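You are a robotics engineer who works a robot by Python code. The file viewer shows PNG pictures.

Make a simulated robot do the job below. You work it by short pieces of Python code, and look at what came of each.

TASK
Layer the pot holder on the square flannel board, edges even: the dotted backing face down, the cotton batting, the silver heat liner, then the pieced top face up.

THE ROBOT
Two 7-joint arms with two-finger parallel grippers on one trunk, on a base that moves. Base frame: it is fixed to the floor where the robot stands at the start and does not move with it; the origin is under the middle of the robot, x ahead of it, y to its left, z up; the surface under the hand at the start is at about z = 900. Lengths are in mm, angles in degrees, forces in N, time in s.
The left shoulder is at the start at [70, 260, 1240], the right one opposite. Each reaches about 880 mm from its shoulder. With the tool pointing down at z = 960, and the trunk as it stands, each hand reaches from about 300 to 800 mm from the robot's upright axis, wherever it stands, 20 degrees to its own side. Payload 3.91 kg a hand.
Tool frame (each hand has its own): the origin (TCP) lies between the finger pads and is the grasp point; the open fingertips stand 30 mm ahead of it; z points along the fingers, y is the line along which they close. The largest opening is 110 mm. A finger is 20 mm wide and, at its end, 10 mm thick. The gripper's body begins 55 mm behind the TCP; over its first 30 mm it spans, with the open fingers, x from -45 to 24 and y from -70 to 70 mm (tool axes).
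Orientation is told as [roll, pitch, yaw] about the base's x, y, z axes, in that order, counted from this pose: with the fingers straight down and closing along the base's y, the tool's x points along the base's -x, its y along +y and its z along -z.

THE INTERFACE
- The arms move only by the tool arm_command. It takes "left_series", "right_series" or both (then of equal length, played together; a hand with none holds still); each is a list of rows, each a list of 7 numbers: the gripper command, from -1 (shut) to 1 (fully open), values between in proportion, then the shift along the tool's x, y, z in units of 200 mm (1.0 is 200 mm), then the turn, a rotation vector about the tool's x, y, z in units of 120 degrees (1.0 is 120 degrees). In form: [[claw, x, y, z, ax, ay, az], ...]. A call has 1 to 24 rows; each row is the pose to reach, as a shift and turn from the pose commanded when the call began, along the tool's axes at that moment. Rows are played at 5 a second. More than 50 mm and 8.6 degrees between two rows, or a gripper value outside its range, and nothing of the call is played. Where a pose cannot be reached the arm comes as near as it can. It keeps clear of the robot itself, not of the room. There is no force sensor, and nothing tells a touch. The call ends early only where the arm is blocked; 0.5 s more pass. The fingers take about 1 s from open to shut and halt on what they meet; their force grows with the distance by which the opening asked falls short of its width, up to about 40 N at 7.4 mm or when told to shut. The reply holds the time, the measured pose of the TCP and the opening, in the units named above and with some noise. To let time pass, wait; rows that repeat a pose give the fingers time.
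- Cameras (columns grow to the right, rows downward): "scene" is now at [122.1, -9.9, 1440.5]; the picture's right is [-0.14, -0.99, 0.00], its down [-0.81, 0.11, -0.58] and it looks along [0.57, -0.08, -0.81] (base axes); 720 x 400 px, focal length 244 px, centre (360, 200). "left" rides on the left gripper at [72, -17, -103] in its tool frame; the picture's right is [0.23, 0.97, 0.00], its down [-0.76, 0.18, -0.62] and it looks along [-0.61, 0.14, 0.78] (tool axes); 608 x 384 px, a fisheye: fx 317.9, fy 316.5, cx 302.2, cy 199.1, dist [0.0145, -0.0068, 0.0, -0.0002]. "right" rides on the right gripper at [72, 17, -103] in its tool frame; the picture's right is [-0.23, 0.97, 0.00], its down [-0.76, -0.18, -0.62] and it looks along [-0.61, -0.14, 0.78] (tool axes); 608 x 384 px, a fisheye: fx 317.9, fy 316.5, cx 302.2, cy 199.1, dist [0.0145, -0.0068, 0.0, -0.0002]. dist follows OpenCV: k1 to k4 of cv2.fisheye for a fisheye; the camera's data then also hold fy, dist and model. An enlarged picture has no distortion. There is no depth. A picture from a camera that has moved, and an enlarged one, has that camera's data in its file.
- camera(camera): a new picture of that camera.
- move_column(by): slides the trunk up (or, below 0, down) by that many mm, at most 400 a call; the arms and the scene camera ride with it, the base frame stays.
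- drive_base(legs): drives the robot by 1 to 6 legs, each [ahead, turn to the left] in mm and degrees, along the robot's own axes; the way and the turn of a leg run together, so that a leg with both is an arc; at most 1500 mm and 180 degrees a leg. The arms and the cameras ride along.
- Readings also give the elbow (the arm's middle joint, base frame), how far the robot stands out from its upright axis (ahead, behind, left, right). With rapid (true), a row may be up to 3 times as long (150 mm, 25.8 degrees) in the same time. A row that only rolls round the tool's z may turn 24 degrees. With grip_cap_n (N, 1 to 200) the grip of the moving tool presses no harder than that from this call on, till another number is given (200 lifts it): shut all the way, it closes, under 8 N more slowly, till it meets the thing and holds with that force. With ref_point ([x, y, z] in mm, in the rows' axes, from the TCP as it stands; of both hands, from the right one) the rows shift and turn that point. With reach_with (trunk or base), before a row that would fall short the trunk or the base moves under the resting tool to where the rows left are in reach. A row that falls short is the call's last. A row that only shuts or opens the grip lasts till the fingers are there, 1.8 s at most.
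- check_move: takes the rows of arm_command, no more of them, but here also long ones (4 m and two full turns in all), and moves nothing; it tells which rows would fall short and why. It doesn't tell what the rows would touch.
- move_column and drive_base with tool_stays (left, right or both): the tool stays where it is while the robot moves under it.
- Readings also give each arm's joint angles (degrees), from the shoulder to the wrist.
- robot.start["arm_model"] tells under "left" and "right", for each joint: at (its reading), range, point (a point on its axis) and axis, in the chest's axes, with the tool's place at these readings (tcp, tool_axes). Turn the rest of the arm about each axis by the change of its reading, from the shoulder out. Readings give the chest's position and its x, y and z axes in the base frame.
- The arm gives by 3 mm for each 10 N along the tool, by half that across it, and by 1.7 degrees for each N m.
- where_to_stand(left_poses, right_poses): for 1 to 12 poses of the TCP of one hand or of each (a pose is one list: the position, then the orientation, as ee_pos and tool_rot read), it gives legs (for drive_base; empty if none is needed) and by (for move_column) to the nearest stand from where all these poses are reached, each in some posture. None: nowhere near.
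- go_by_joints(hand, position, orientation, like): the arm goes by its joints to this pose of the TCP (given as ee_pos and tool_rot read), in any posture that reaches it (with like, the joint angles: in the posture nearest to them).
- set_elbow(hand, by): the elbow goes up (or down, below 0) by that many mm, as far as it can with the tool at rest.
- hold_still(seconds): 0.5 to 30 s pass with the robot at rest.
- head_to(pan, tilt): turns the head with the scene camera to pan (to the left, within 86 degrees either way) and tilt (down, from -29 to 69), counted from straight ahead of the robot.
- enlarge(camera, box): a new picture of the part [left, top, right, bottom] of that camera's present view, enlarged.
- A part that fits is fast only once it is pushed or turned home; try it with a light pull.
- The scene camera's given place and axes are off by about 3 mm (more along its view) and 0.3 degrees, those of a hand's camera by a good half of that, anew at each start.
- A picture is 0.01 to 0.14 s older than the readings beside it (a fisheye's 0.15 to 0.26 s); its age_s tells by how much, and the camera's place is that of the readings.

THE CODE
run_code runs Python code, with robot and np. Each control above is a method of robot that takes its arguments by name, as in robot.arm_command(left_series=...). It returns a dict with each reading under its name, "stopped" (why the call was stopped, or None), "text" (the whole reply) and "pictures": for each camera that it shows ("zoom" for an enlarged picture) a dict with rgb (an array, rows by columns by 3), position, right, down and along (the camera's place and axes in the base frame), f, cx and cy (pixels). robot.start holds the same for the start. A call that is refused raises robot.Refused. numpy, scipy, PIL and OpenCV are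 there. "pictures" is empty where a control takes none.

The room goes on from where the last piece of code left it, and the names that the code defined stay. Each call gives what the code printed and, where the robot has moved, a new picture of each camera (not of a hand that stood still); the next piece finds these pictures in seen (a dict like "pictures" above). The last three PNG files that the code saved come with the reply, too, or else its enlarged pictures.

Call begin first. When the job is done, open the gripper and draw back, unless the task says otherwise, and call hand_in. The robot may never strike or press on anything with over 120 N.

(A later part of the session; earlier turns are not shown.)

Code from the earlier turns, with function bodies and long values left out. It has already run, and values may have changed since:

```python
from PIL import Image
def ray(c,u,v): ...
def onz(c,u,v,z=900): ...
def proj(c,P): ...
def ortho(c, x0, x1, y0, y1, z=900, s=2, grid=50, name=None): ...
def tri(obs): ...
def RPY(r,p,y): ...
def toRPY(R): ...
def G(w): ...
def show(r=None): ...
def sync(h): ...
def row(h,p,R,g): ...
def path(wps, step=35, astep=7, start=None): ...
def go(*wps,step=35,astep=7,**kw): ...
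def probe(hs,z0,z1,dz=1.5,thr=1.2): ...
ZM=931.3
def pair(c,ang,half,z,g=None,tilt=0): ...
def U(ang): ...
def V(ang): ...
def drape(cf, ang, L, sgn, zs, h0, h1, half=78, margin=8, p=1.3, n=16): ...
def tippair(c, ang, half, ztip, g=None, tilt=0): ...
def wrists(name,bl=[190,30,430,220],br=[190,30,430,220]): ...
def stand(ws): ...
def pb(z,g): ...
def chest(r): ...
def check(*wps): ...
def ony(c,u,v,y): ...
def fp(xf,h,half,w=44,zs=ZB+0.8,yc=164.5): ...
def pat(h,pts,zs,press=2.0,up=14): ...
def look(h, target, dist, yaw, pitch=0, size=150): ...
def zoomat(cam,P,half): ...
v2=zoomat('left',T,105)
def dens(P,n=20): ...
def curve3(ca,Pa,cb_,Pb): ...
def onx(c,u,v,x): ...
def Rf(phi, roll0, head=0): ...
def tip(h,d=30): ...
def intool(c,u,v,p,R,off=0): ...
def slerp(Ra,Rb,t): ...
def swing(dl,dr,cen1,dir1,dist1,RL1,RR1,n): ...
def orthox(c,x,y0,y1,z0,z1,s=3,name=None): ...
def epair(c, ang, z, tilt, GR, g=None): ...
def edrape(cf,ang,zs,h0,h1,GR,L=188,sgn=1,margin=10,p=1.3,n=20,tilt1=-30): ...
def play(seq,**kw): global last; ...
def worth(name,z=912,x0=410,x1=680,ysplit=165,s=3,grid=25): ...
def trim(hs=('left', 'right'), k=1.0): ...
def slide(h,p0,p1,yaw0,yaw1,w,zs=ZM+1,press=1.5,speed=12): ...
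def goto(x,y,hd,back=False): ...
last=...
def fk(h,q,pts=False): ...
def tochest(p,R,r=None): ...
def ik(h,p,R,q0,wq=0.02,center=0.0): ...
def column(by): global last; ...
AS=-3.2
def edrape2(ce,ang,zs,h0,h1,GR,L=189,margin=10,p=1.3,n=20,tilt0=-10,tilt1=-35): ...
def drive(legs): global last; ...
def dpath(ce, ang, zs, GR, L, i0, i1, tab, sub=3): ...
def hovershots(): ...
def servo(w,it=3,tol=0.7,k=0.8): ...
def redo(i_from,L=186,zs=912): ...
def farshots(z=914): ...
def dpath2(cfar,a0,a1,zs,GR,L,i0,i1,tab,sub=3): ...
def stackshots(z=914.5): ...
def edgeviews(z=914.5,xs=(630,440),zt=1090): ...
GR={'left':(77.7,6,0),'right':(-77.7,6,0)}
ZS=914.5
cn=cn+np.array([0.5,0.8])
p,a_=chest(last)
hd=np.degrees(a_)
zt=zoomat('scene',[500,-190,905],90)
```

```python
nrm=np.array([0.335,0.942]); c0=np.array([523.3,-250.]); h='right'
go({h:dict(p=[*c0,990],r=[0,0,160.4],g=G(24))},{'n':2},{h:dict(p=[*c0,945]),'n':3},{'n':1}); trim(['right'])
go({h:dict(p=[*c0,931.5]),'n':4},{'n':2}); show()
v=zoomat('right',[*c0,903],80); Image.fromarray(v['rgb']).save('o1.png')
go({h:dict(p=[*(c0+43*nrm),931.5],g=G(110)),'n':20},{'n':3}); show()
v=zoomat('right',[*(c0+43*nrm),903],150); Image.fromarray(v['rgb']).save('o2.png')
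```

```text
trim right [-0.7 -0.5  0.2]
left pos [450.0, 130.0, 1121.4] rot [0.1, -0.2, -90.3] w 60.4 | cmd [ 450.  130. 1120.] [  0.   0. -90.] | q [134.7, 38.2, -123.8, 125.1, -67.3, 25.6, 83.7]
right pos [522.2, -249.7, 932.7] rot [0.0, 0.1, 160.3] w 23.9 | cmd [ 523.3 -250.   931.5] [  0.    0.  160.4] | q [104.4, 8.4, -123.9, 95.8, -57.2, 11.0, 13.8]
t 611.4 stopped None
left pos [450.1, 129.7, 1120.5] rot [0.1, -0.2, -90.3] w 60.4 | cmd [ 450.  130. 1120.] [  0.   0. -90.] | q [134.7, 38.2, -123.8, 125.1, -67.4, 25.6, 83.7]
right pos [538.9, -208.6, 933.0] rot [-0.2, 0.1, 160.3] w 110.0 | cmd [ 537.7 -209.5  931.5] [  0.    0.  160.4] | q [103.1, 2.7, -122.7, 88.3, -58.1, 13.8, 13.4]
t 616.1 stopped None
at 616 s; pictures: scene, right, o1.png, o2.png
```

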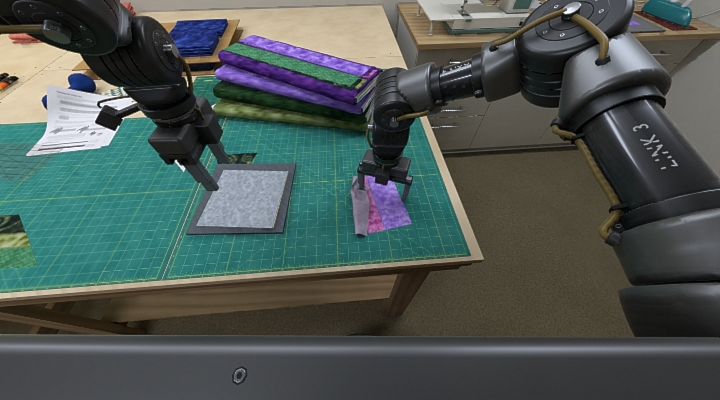

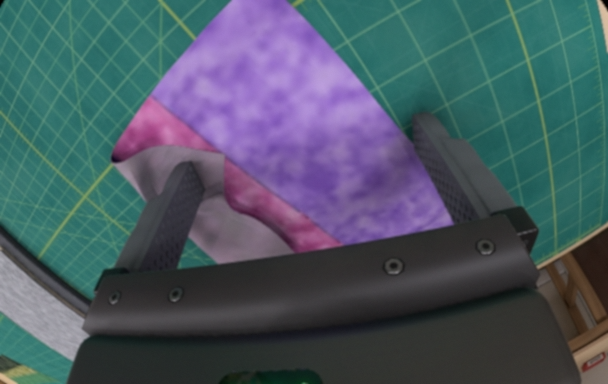

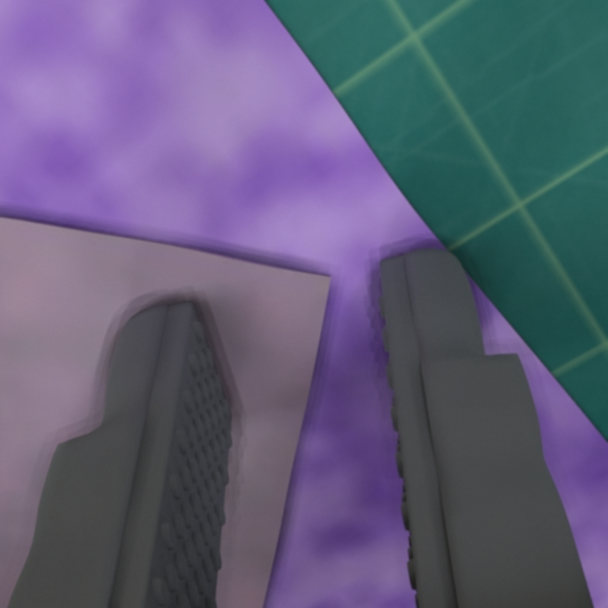

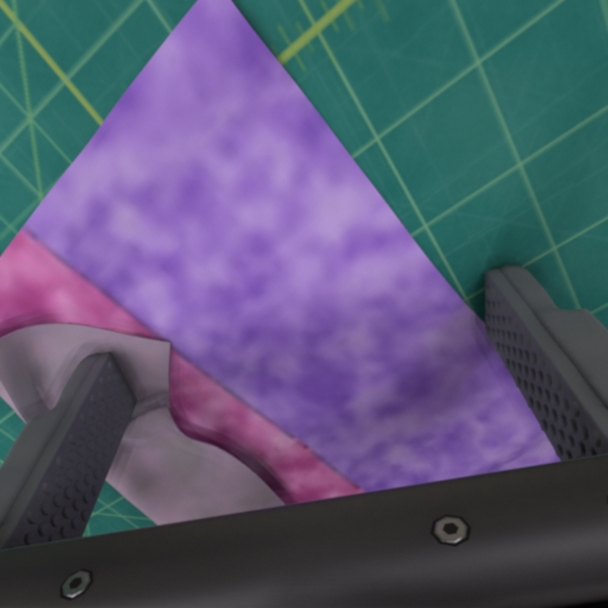

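```python
go({h:dict(d=[0,0,15]),'n':3},{h:dict(d=[0,0,60]),'n':3},{'right':dict(p=[520,-200,1050],r=[0,0,90])},{'n':2})
v1=zoomat('right',[510,-150,910],130); Image.fromarray(v1['rgb']).save('o3.png')
go({'right':dict(p=[450,-430,1080],r=[0,0,90])})
zt=zoomat('scene',[500,-190,905],90); ortho(zt,370,660,-340,-40,z=903,s=2.8,name='o1.png'); Image.fromarray(zt['rgb']).save('o2.png')
```

```text
at 623 s; pictures: scene, right, o3.png, o1.png, o2.png
```

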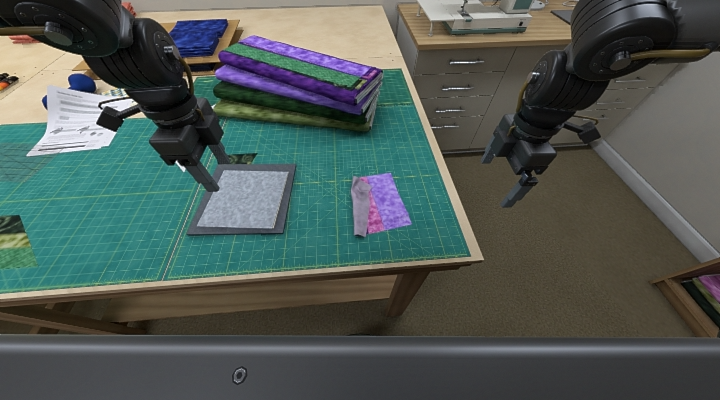

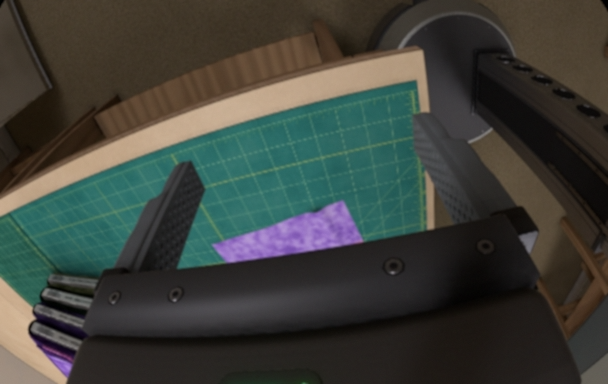

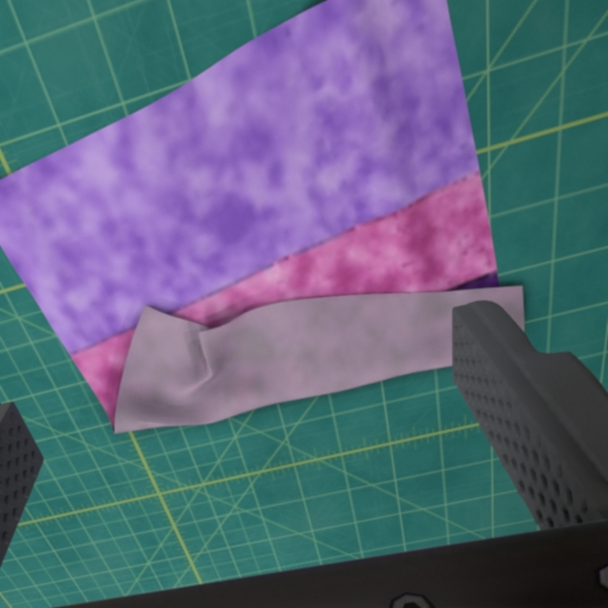

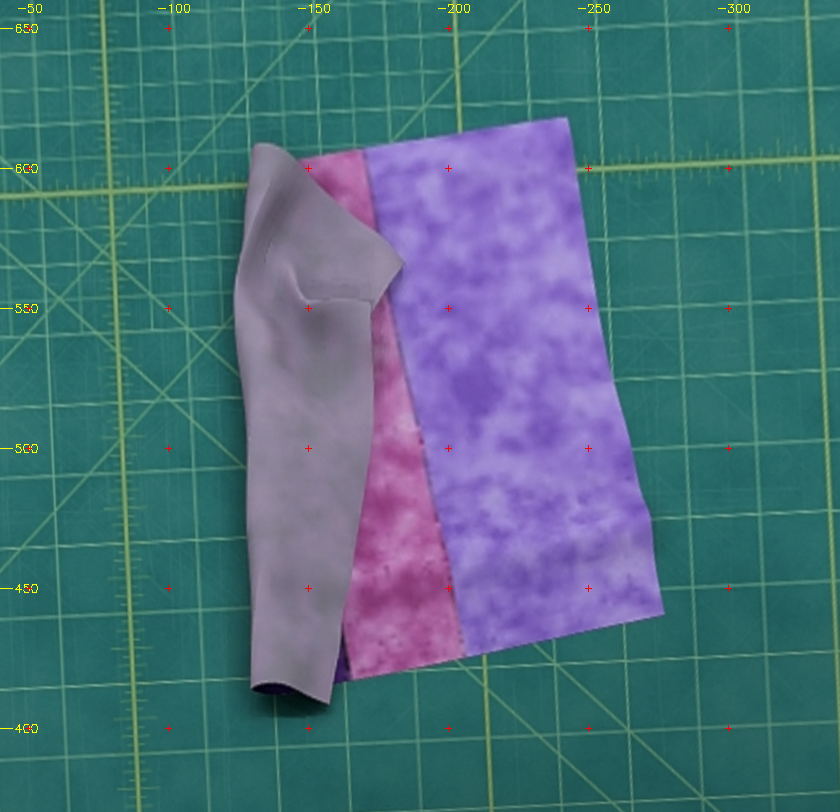

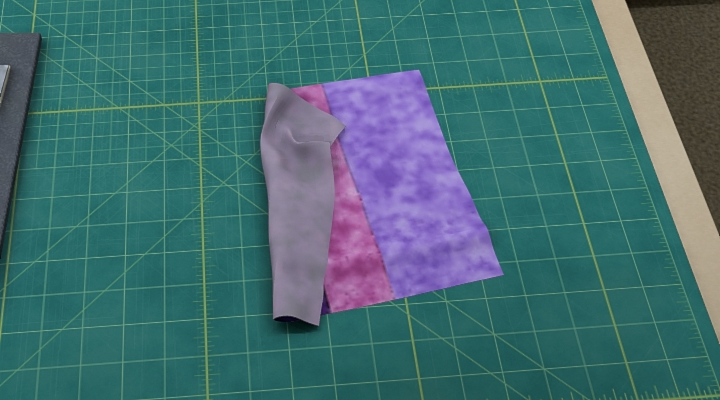

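```python
print(tri([(v1,147,305),(zt,344,128)]),tri([(v1,523,286),(zt,319,326)]))
print(curve3(v1,[(210,328),(245,313),(280,303),(320,296),(350,294),(400,292),(440,291),(490,288)],zt,[(344,128),(331,143),(333,165),(334,190),(331,225),(327,255),(323,290),(319,325)]))
```

```text
(array([ 562.5, -182.1,  906.6]), [1.6120596473939006, 1.6120596473939461]) (array([ 406.9, -155.8,  908. ]), [2.354261473830058, 2.3542614738299674])
[[ 534.7 -179.7  940.1    0.7]
 [ 522.6 -172.7  918.5    0.1]
 [ 507.8 -172.5  915.4    0.1]
 [ 491.3 -171.   914.     0. ]
 [ 479.3 -169.6  915.3    0.1]
 [ 459.6 -166.4  916.5    0. ]
 [ 444.3 -164.1  918.6    0.1]
 [ 425.2 -161.2  919.4    0.1]]
at 623 s; pictures: none, as the robot has not moved
```

```python
WL=[{'left':dict(p=[520,0,1050],r=[0,0,-178],g=1),'right':dict(p=[490,-330,1030],r=[0,0,182],g=1)},
    {'left':dict(p=[497,-128,975]),'right':dict(p=[487,-308,960])},{'left':dict(p=[497,-128,936]),'right':dict(p=[487,-308,931])},{'left':dict(p=[500,-30,936])}]
print(check(*WL))
go(WL[0],WL[1],{'n':2}); trim()
go({'right':dict(p=[487,-308,942]),'left':dict(p=[497,-128,950]),'n':3},{'right':dict(p=[487,-308,930.8]),'n':4},{'n':1})
servo({'left':dict(p=[497,-128,935.5])},it=2); show()
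go({'left':dict(p=[498,-85,936]),'step':5},{'n':1})
v=zoomat('scene',[500,-170,905],90); Image.fromarray(v['rgb']).save('o1.png')
go({'left':dict(p=[501,-25,935.5]),'step':5},{'n':1}); show()
go({'left':dict(d=[0,0,70]),'n':4},{'n':1})
v=zoomat('scene',[500,-170,905],90); Image.fromarray(v['rgb']).save('o2.png')
```

```text
every row is in reach
trim left [ 0.5 -2.1 -1.4]
trim right [-0.2  0.3  0.7]
servo err {'left': array([ 0.7,  0.4, -1.1])}
left pos [497.7, -127.6, 934.4] rot [-0.1, -0.1, -178.1] w 110.1 | cmd [ 497.  -128.   935.5] [   0.    0. -178.] | q [106.8, -3.6, -126.1, 94.8, -51.9, 14.0, 11.8]
right pos [488.7, -307.1, 931.7] rot [-0.6, 0.4, -177.9] w 109.8 | cmd [ 487.  -308.   930.8] [   0.    0. -178.] | q [105.2, 18.3, -124.6, 108.1, -57.1, 4.8, -7.3]
t 633.3 stopped None
left pos [500.9, -24.4, 936.0] rot [-0.1, -0.1, -178.1] w 110.1 | cmd [501.  -25.  935.5] [   0.    0. -178.] | q [107.6, 11.1, -127.8, 105.2, -53.0, 8.4, 5.1]
right pos [488.6, -306.8, 931.7] rot [-0.6, 0.2, -178.1] w 109.8 | cmd [ 487.  -308.   930.8] [   0.    0. -178.] | q [105.2, 18.3, -124.6, 108.1, -57.1, 4.7, -7.3]
t 638.4 stopped None
at 640 s; pictures: scene, right, left, o1.png, o2.png
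```

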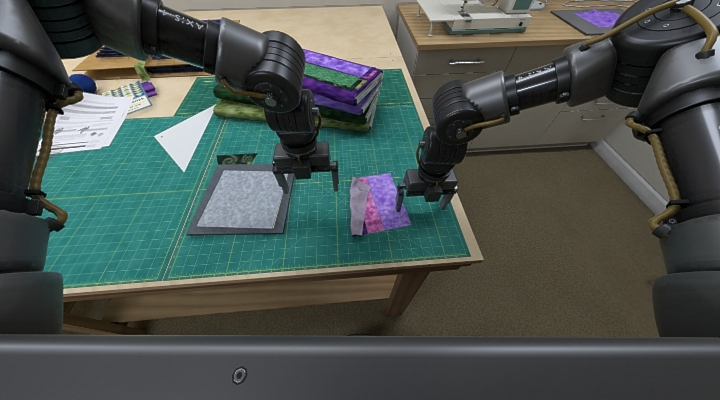

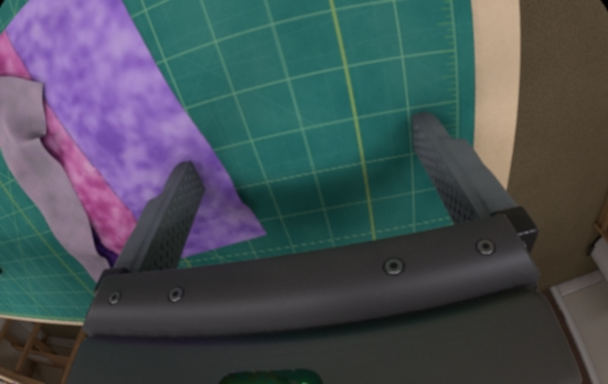

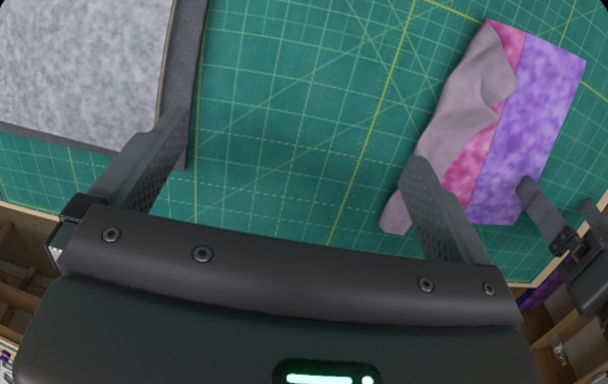

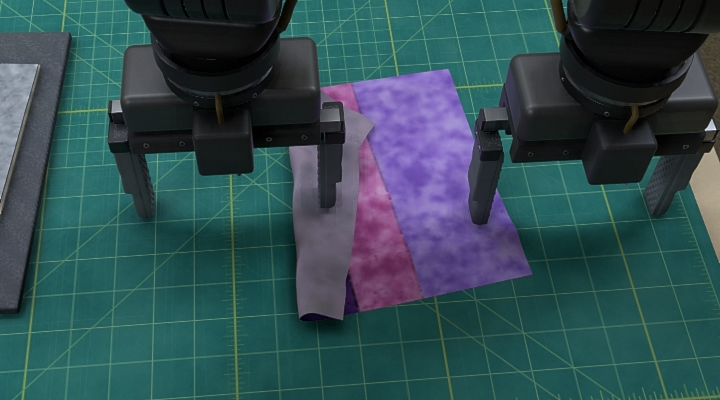

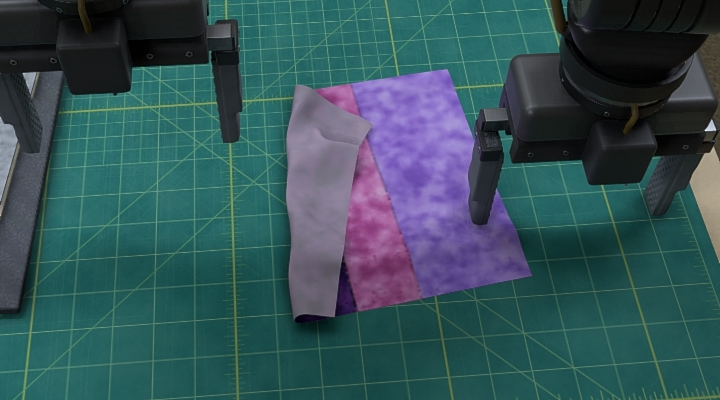

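```python
go({'left':dict(p=[470,60,1080])})
go({'right':dict(d=[0,0,12]),'n':2},{'right':dict(p=[500,-290,975]),'n':3})
go({'right':dict(p=[500,-240,985],r=[0,-25,90],g=G(100))},{'n':2}); show()
v1=zoomat('right',[500,-160,905],150); Image.fromarray(v1['rgb']).save('o1.png')
go({'right':dict(p=[450,-400,1050],r=[0,0,90])})
zt=zoomat('scene',[500,-160,905],55); Image.fromarray(zt['rgb']).save('o2.png'); ortho(zt,390,630,-230,-90,z=903,s=3.5,grid=20,name='o3.png')
```

```text
left pos [471.2, 59.6, 1080.3] rot [-0.1, -0.2, -178.1] w 110.1 | cmd [ 470.   60. 1080.] [   0.    0. -178.] | q [127.2, 26.6, -124.0, 120.2, -60.4, 21.0, 3.2]
right pos [501.5, -240.3, 984.2] rot [0.0, -25.1, 90.0] w 99.9 | cmd [ 500. -240.  985.] [ -0. -25.  90.] | q [96.6, 29.2, -104.0, 107.6, -53.4, 8.0, 78.0]
t 645.8 stopped None
at 648 s; pictures: scene, right, left, o1.png, o2.png, o3.png
```

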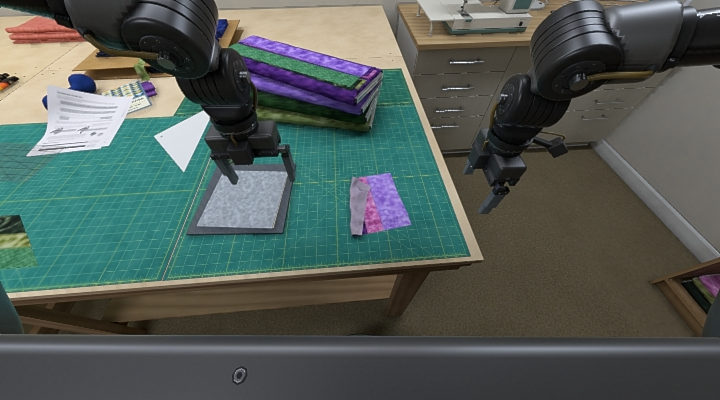

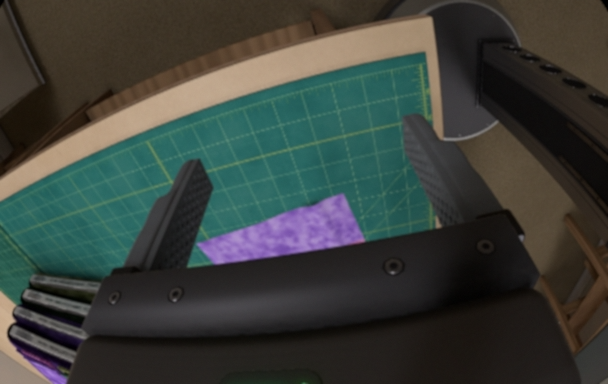

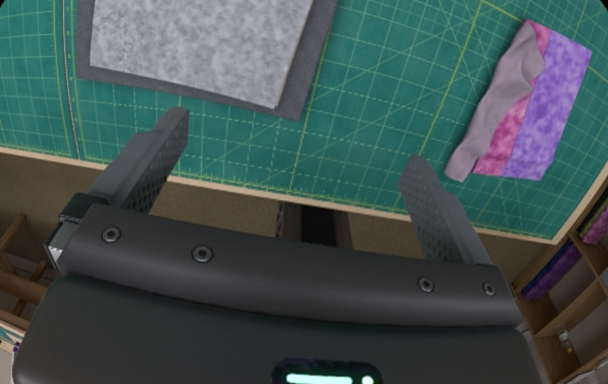

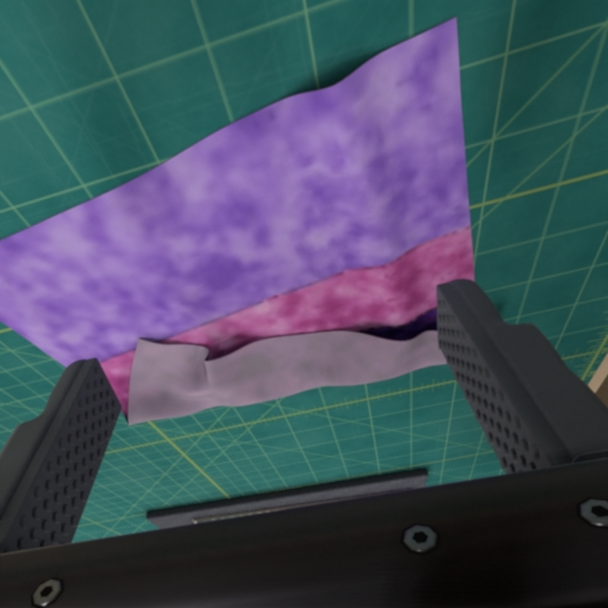

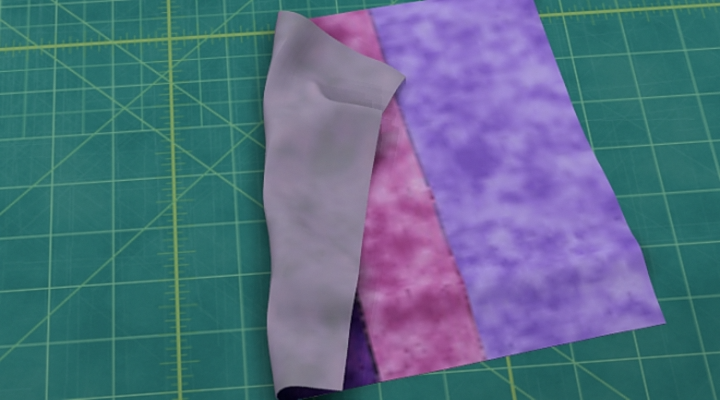

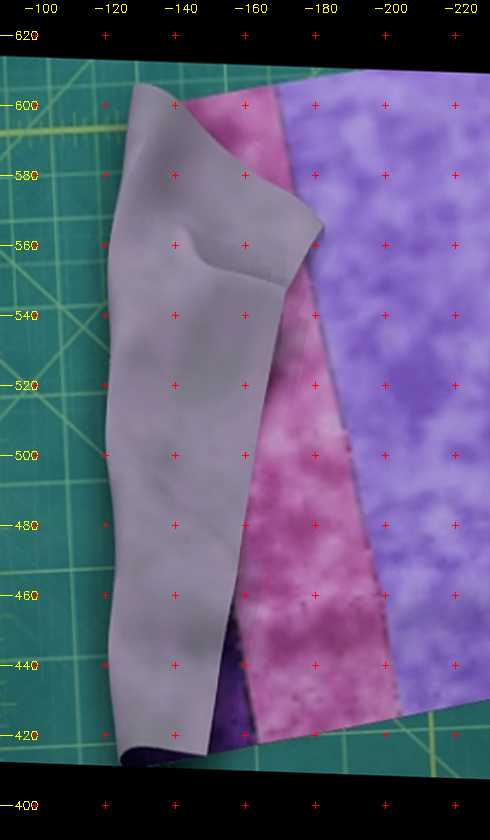

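```python
print(curve3(v1,[(138,340),(170,343),(205,348),(209,360),(230,355),(260,340),(300,333),(350,331),(380,336),(405,339),(435,329)],zt,[(405,76),(393,92),(383,108),(378,140),(371,185),(364,230),(357,280),(350,335),(343,388)]))
```

```text
[[ 563.8 -182.2  907.8    1.2]
 [ 552.3 -176.2  909.1    0.1]
 [ 538.1 -170.8  911.5    0.1]
 [ 536.6 -171.1  918.6    0.1]
 [ 527.4 -169.2  916.8    0.1]
 [ 513.9 -166.4  910.     0. ]
 [ 496.1 -163.1  908.3    0. ]
 [ 474.  -159.2  909.7    0.2]
 [ 461.6 -157.5  914.4    0.1]
 [ 451.4 -156.   917.6    0.1]
 [ 437.5 -153.8  914.1    0.1]]
at 648 s; pictures: none, as the robot has not moved
```

```python
WL=[{'left':dict(p=[490,-120,1030],r=[0,0,-99],g=G(71)),'right':dict(p=[450,-340,1030],r=[0,0,182],g=1)},
    {'left':dict(p=[486,-182,975]),'right':dict(p=[452,-322,960])},{'left':dict(p=[486,-182,936]),'right':dict(p=[452,-322,931])},{'left':dict(p=[500,-90,936])}]
print(check(*WL))
go(WL[0],WL[1],{'n':2}); trim()
go({'right':dict(p=[452,-322,942]),'left':dict(p=[486,-182,950]),'n':3},{'right':dict(p=[452,-322,930.8]),'n':4},{'n':1})
servo({'left':dict(p=[486,-182,935.2])},it=2); show()
def lp(dy_,hh,n=3): return {'left':dict(p=[486+0.1*dy_,-182+dy_,933+hh]),'n':n}
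go(lp(10,2.2),lp(17,8),lp(27,15),{'n':1})
v=zoomat('left',[490,-150,915],110); Image.fromarray(v['rgb']).save('o1.png')
go(lp(42,19),lp(57,18),{'n':1})
v=zoomat('left',[490,-120,915],110); Image.fromarray(v['rgb']).save('o2.png')
```

```text
every row is in reach
trim left [ 1.9 -0.5  0.2]
trim right [ 0.5 -1.2 -0.7]
servo err {'left': array([0.4, 0.7, 0.3])}
left pos [486.4, -181.3, 935.5] rot [-0.2, -0.2, -99.1] w 71.4 | cmd [ 486.  -182.   935.2] [  0.   0. -99.] | q [102.4, -8.6, -117.8, 88.1, -60.5, 13.3, 90.2]
right pos [452.5, -321.2, 931.1] rot [-0.5, 0.0, -178.3] w 108.0 | cmd [ 452.  -322.   930.8] [   0.    0. -178.] | q [103.4, 22.9, -120.2, 116.3, -61.9, 0.5, -3.6]
t 656.7 stopped None
at 661 s; pictures: scene, right, left, o1.png, o2.png
```

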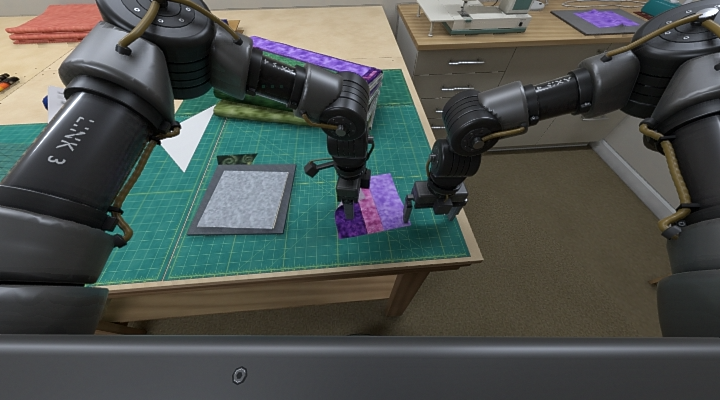

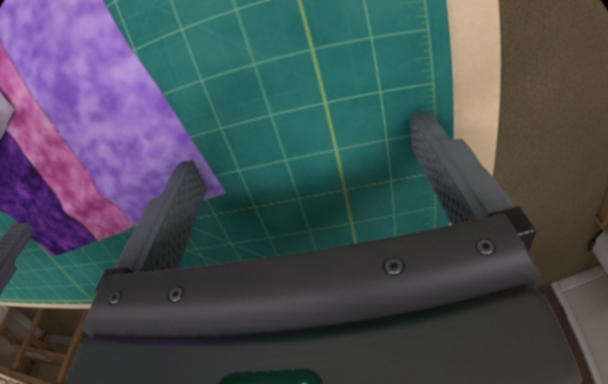

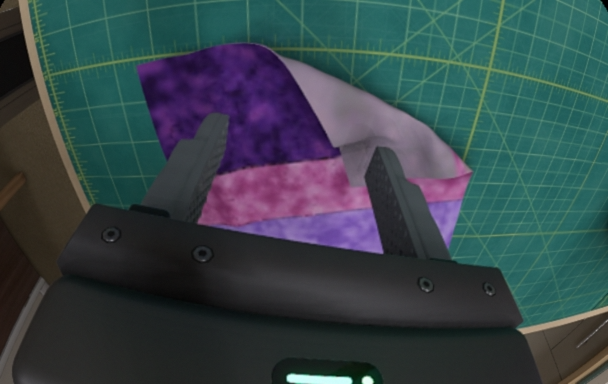

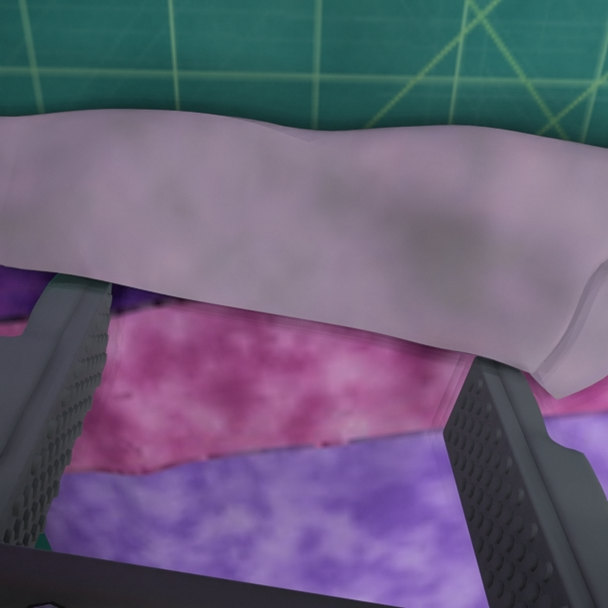

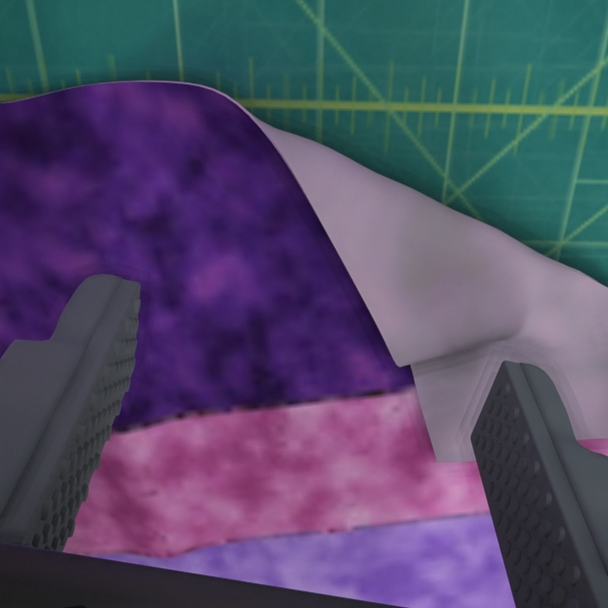

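```python
go({'left':dict(d=[0,0,50]),'n':4},{'left':dict(p=[480,-100,1030],r=[0,0,-90],g=G(110))},{'n':2})
v1=zoomat('left',[540,-120,910],100); Image.fromarray(v1['rgb']).save('o1.png')
go({'left':dict(p=[470,60,1080])})
zt=zoomat('scene',[510,-150,905],65); Image.fromarray(zt['rgb']).save('o2.png'); ortho(zt,390,630,-230,-40,z=903,s=3.5,grid=20,name='o3.png')
```

```text
at 665 s; pictures: scene, left, o1.png, o2.png, o3.png
```

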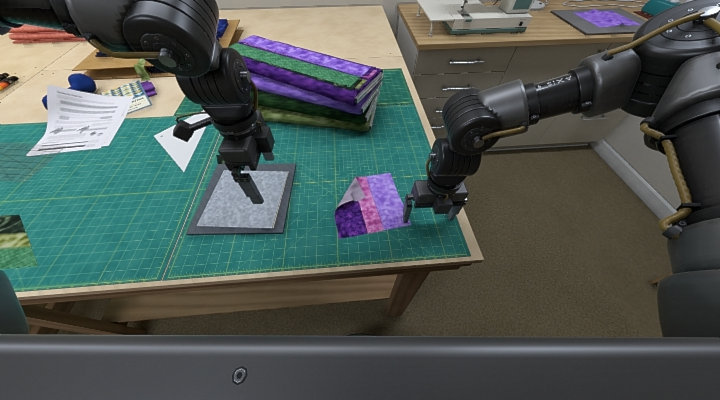

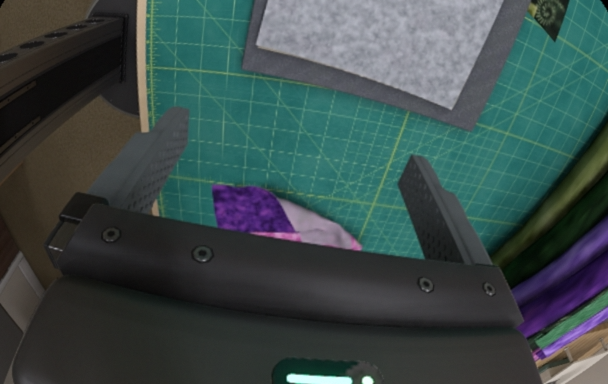

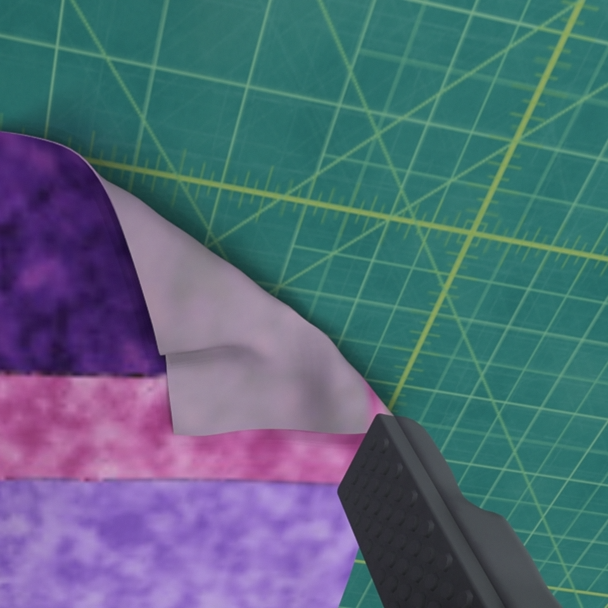

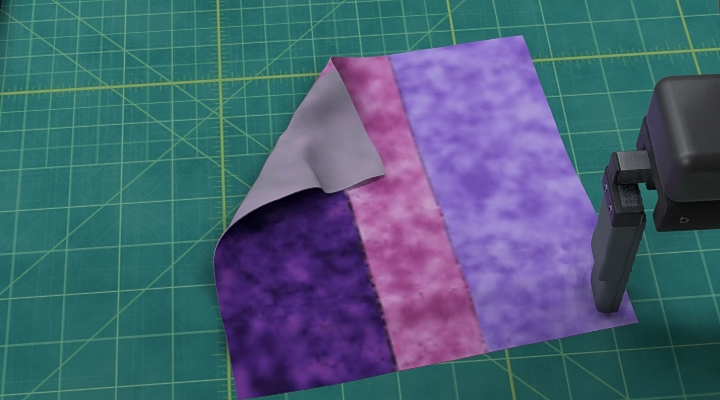

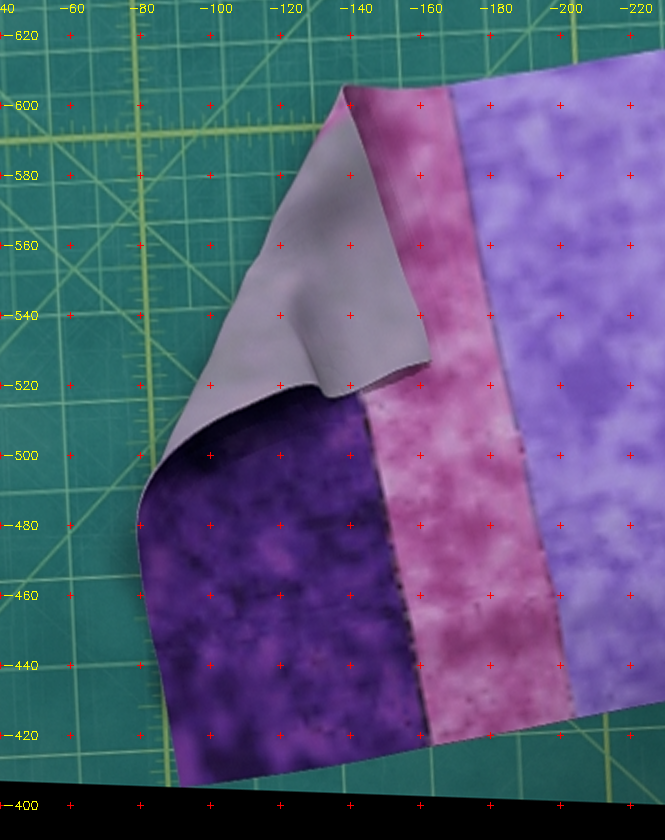

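```python
Rc=Rf(35,-90,20)
def tp(x,y,z,n=3): return {'left':dict(p=np.array([x,y,z],float)-30*Rc[:,2],R=Rc,g=-1),'n':n}
Ws=[tp(470,-100,1000),tp(485,-128,930),tp(488,-127,910),tp(520,-117,910),tp(532,-110,925),tp(548,-92,938),tp(568,-72,932),tp(580,-60,915)]
print(check(*Ws))
go(*Ws[:2],{'n':2}); trim(['left']); go(Ws[2],{'n':1}); show()
go({**Ws[3],'n':6},{'n':1})
v=zoomat('left',[520,-117,915],110); Image.fromarray(v['rgb']).save('o1.png')
go(*Ws[4:],{'n':1})
go({'left':dict(d=[0,10,80]),'n':4},{'left':dict(p=[470,60,1080],r=[0,0,-90])})
zt=zoomat('scene',[510,-170,905],75); Image.fromarray(zt['rgb']).save('o2.png')
```

```text
every row is in reach
trim left [0.2 1.  0.2]
left pos [472.3, -133.4, 934.7] rot [34.9, 0.4, -70.2] w 0.1 | cmd [ 471.8 -132.9  934.6] [ 35.  -0. -70.] | q [107.8, -22.3, -128.2, 108.3, -72.8, -14.7, 151.2]
right pos [452.7, -321.8, 932.5] rot [-0.6, 0.0, -178.0] w 108.0 | cmd [ 452.  -322.   930.8] [   0.    0. -178.] | q [103.2, 22.8, -120.2, 116.2, -61.9, 0.3, -3.9]
t 669.6 stopped None
at 677 s; pictures: scene, left, o1.png, o2.png
```

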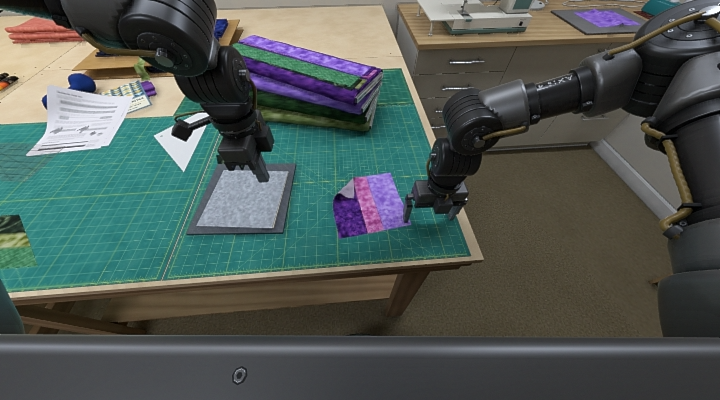

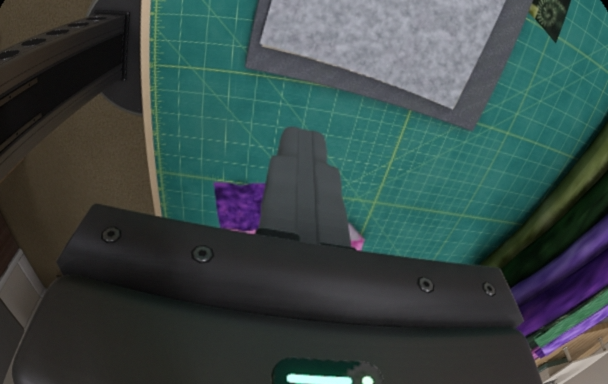

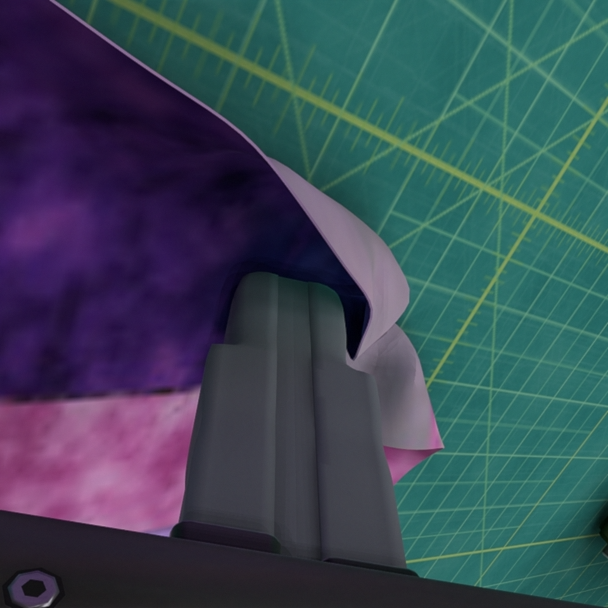

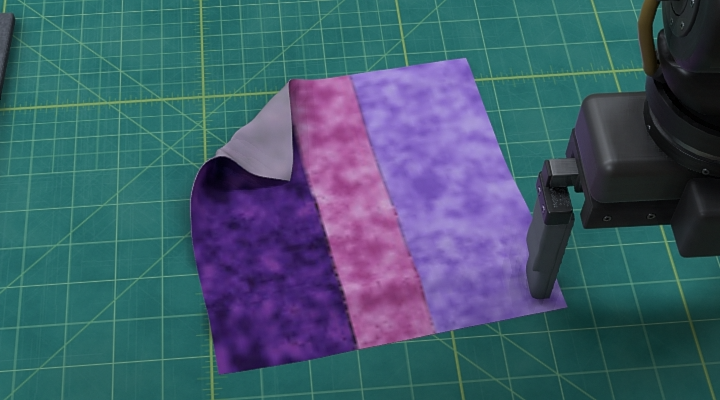

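```python
Rc=Rf(20,-90,40)
Ws=[tp(490,-120,1010),tp(500,-152,935),tp(503,-150,908.5),tp(540,-112,908.5,8),tp(560,-90,910,5),tp(592,-55,909,7)]
print(check(*Ws))
go(*Ws[:2],{'n':2}); go(Ws[2],{'n':1}); show()
go(Ws[3],{'n':1})
v=zoomat('left',[545,-105,915],110); Image.fromarray(v['rgb']).save('o1.png')
go(*Ws[4:],{'n':1})
go({'left':dict(d=[0,10,80]),'n':4},{'left':dict(p=[470,60,1080],r=[0,0,-90])})
zt=zoomat('scene',[510,-170,905],75); Image.fromarray(zt['rgb']).save('o2.png')
```

```text
Traceback (most recent call last):
  File "code119", line 4, in <module>
    print(check(*Ws))
          ~~~~~^^^^^
  File "code23", line 18, in check
    return robot.check_move(**{h+'_series':[row(h,*q) for q in v] for h,v in s.items()})['text']
           ~~~~~~~~~~~~~~~~^^^^^^^^^^^^^^^^^^^^^^^^^^^^^^^^^^^^^^^^^^^^^^^^^^^^^^^^^^^^^
Refused: the rows must be a list of 1 to 24 entries
at 677 s; pictures: none, as the robot has not moved
```

```python
print(check(*[{'left':w['left']} for w in Ws]))
go(*Ws[:2],{'n':2}); go(Ws[2],{'n':1}); show()
go(Ws[3],{'n':1})
v=zoomat('left',[545,-105,915],110); Image.fromarray(v['rgb']).save('o1.png')
go(*Ws[4:],{'n':1})
go({'left':dict(d=[0,10,80]),'n':4},{'left':dict(p=[470,60,1080],r=[0,0,-90])})
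zt=zoomat('scene',[510,-170,905],75); Image.fromarray(zt['rgb']).save('o2.png')
```

```text
every row is in reach
left pos [495.4, -158.0, 937.3] rot [19.9, -0.2, -50.1] w 0.1 | cmd [ 495.1 -156.6  936.7] [ 20.  -0. -50.] | q [105.6, -16.9, -122.9, 91.6, -69.3, 3.7, 148.1]
right pos [452.6, -321.7, 932.5] rot [-0.6, 0.1, -178.0] w 108.0 | cmd [ 452.  -322.   930.8] [   0.    0. -178.] | q [103.4, 22.9, -120.1, 116.3, -61.9, 0.5, -3.8]
t 680.4 stopped None
at 689 s; pictures: scene, o1.png, o2.png
```

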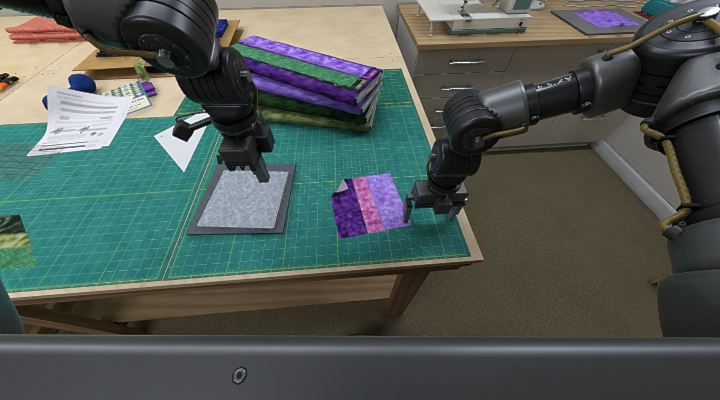

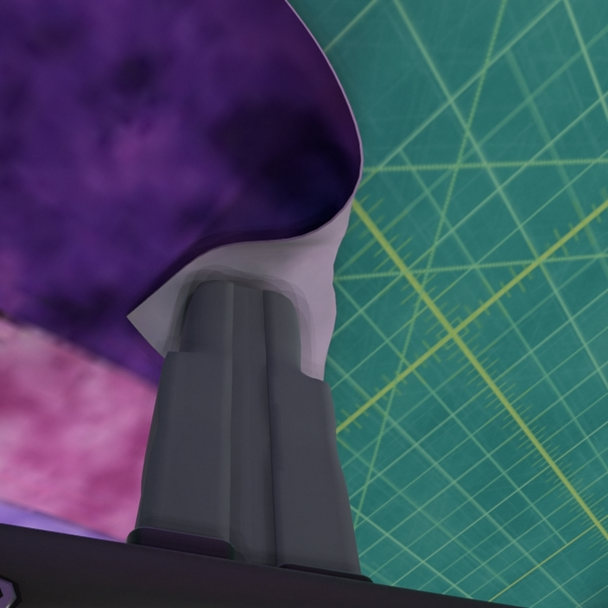

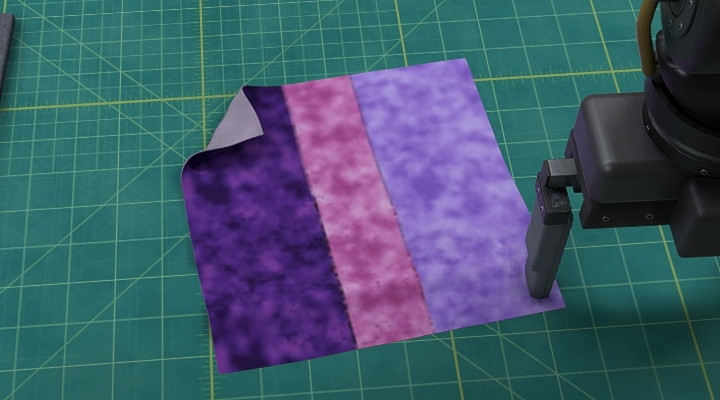

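```python
go({'left':dict(p=[540,-110,1000],r=[0,0,-90],g=G(110))},{'n':2})
v1=zoomat('left',[565,-90,910],70)
go({'left':dict(p=[500,-100,990],r=[0,-25,-20])},{'n':2})
v2=zoomat('left',[565,-90,910],60); Image.fromarray(np.hstack([v1['rgb'],v2['rgb']])).save('o1.png')
go({'left':dict(p=[470,60,1080],r=[0,0,-90])})
zt=zoomat('scene',[565,-95,905],30); Image.fromarray(zt['rgb']).save('o2.png')
```

```text
SHORT [] ['left hand out of reach, approached as far as the arm can: row 11 (row 11: joint 5, 7 at its end (1 is at the shoulder); short by 2.0 mm and 3.0 degrees)']
left pos [501.8, -103.4, 992.9] rot [0.4, -24.1, -23.2] w 110.0 | cmd [ 500. -100.  990.] [  0. -25. -20.] | q [94.0, 11.9, -94.2, 115.9, -82.7, -21.9, 172.5]
right pos [453.1, -321.9, 932.6] rot [-0.5, 0.1, -178.1] w 108.0 | cmd [ 452.  -322.   930.8] [   0.    0. -178.] | q [103.6, 22.8, -120.0, 116.4, -62.1, 0.7, -3.6]
t 693.4 stopped None
Traceback (most recent call last):
  File "code121", line 4, in <module>
    go({'left':dict(p=[500,-100,990],r=[0,-25,-20])},{'n':2})
    ~~^^^^^^^^^^^^^^^^^^^^^^^^^^^^^^^^^^^^^^^^^^^^^^^^^^^^^^^
  File "code4", line 52, in go
    def go(*wps,step=35,astep=7,**kw): return play(path(wps,step,astep),**kw)
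                                              ~~~~^^^^^^^^^^^^^^^^^^^^^^^^^^^
  File "code55", line 11, in play
    raise RuntimeError('short')
RuntimeError: short
at 693 s; pictures: scene, left, 840_zoom.png
```

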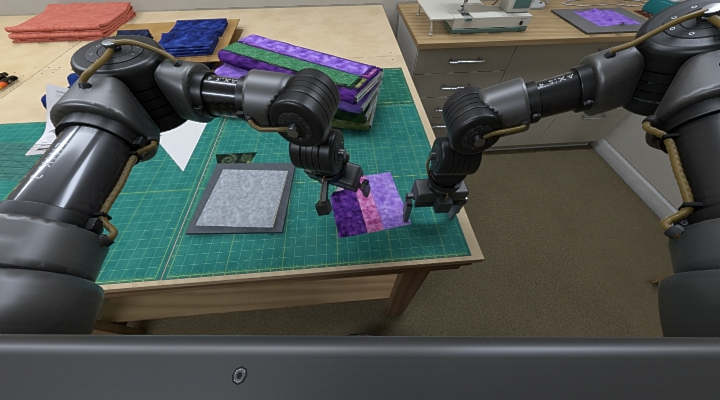

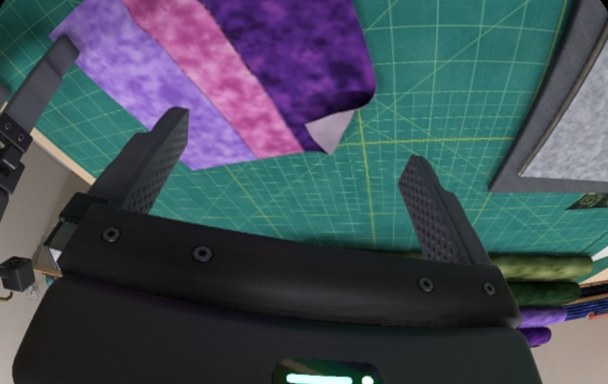

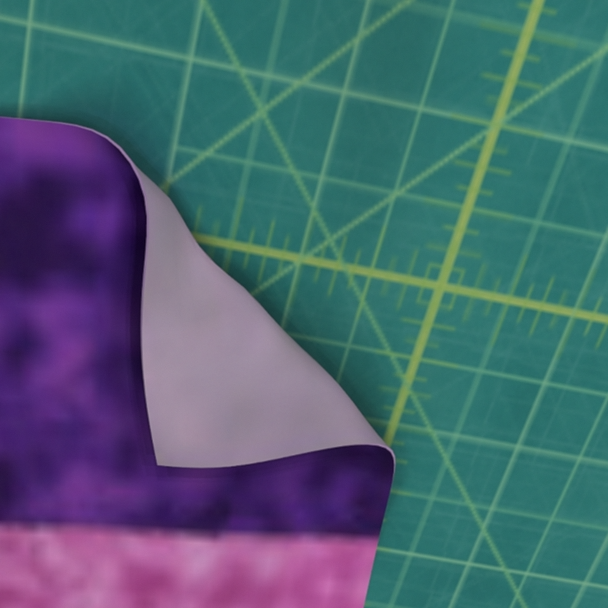

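```python
v2=zoomat('left',[565,-90,910],60); Image.fromarray(v2['rgb']).save('o1.png')
go({'left':dict(p=[470,60,1080],r=[0,0,-90])}); trim(['left'])
zt=zoomat('scene',[565,-95,905],30); Image.fromarray(zt['rgb']).save('o2.png')
```

```text
trim left [-1.4  2.   0.2]
at 697 s; pictures: scene, left, o1.png, o2.png
```

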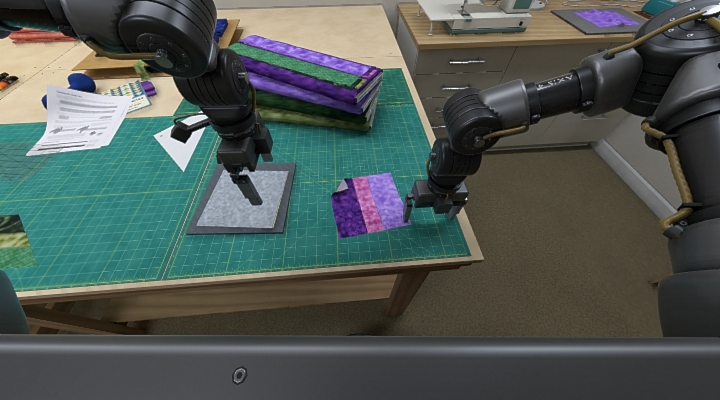

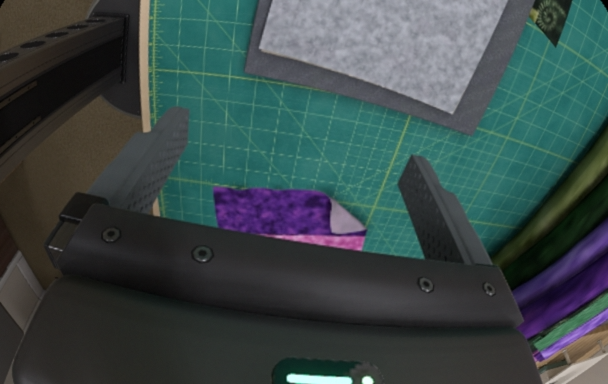

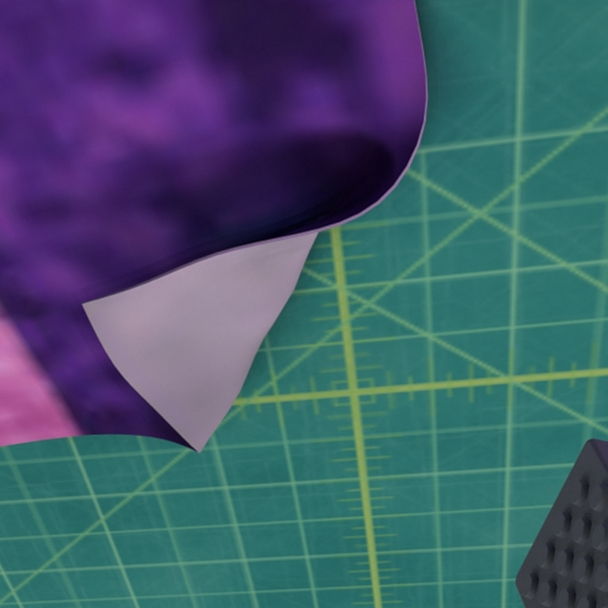

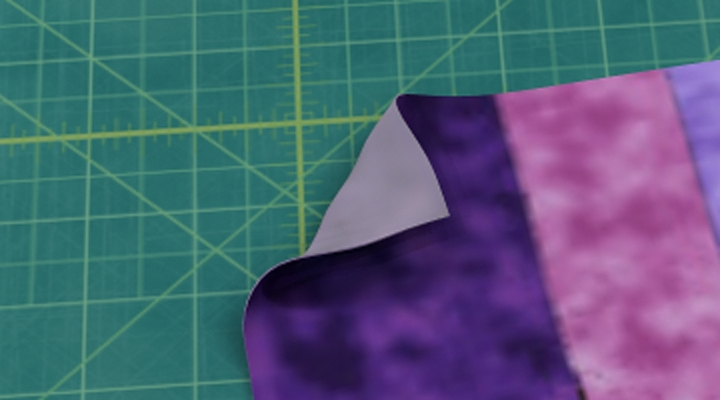

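```python
print(tri([(v1,157,464),(v2,84,304),(zt,449,215)]))
print(curve3(v2,[(84,304),(150,280),(220,252),(300,234),(360,215),(410,165),(426,90)],v1,[(157,464),(146,400),(141,320),(146,230),(140,180),(120,148),(80,125),(0,117)]))
print(curve3(v2,[(84,304),(120,368),(160,412),(198,450)],v1,[(157,464),(220,467),(290,455),(350,445),(385,447),(395,465)]))
```

```text
(array([ 549.5, -115.8,  916.6]), [2.3618777102813513, 1.6898319913817894, 0.8944795436246721])
[[ 549.1 -115.5  916.4    2. ]
 [ 546.1 -107.4  916.4    0.1]
 [ 542.4  -97.5  915.9    0. ]
 [ 539.3  -86.4  916.6    0.1]
 [ 537.9  -78.7  915.5    0.1]
 [ 535.8  -72.3  909.6    0. ]
 [ 532.8  -70.   899.4    0. ]]
[[ 549.1 -115.5  916.4    2. ]
 [ 547.2 -109.5  930.1    1.6]
 [ 545.8 -104.5  939.6    0.4]
 [ 562.3 -102.   933.9    0. ]]
at 697 s; pictures: none, as the robot has not moved
```

```python
dr=np.array([0.75,0.66])
def pp_(x,y,hh,n=3): return {'left':dict(p=[x+40*dr[0],y+40*dr[1],932.7+hh],r=[0,0,-48.6],g=G(80)),'n':n}
go(pp_(532,-117,80,1),pp_(532,-117,25),{'n':1}); trim(['left'])
servo({'left':pp_(532,-117,2.5)['left']},it=2)
go(pp_(546,-104,2.5),pp_(553,-98,6),pp_(563,-89,8),{'n':1})
v=zoomat('left',[563,-89,912],90); Image.fromarray(v['rgb']).save('o1.png')
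go(pp_(575,-78,6),pp_(583,-71,2),{'n':1})
v=zoomat('left',[583,-71,905],90); Image.fromarray(v['rgb']).save('o3.png')
go({'left':dict(d=[0,0,60]),'n':4},{'left':dict(p=[470,60,1080],r=[0,0,-90])})
zt=zoomat('scene',[510,-170,905],75); Image.fromarray(zt['rgb']).save('o2.png')
```

```text
trim left [ 1.4  1.  -1.7]
servo err {'left': array([-0.2, -0.1,  0.8])}
at 709 s; pictures: scene, left, o1.png, o3.png, o2.png
```

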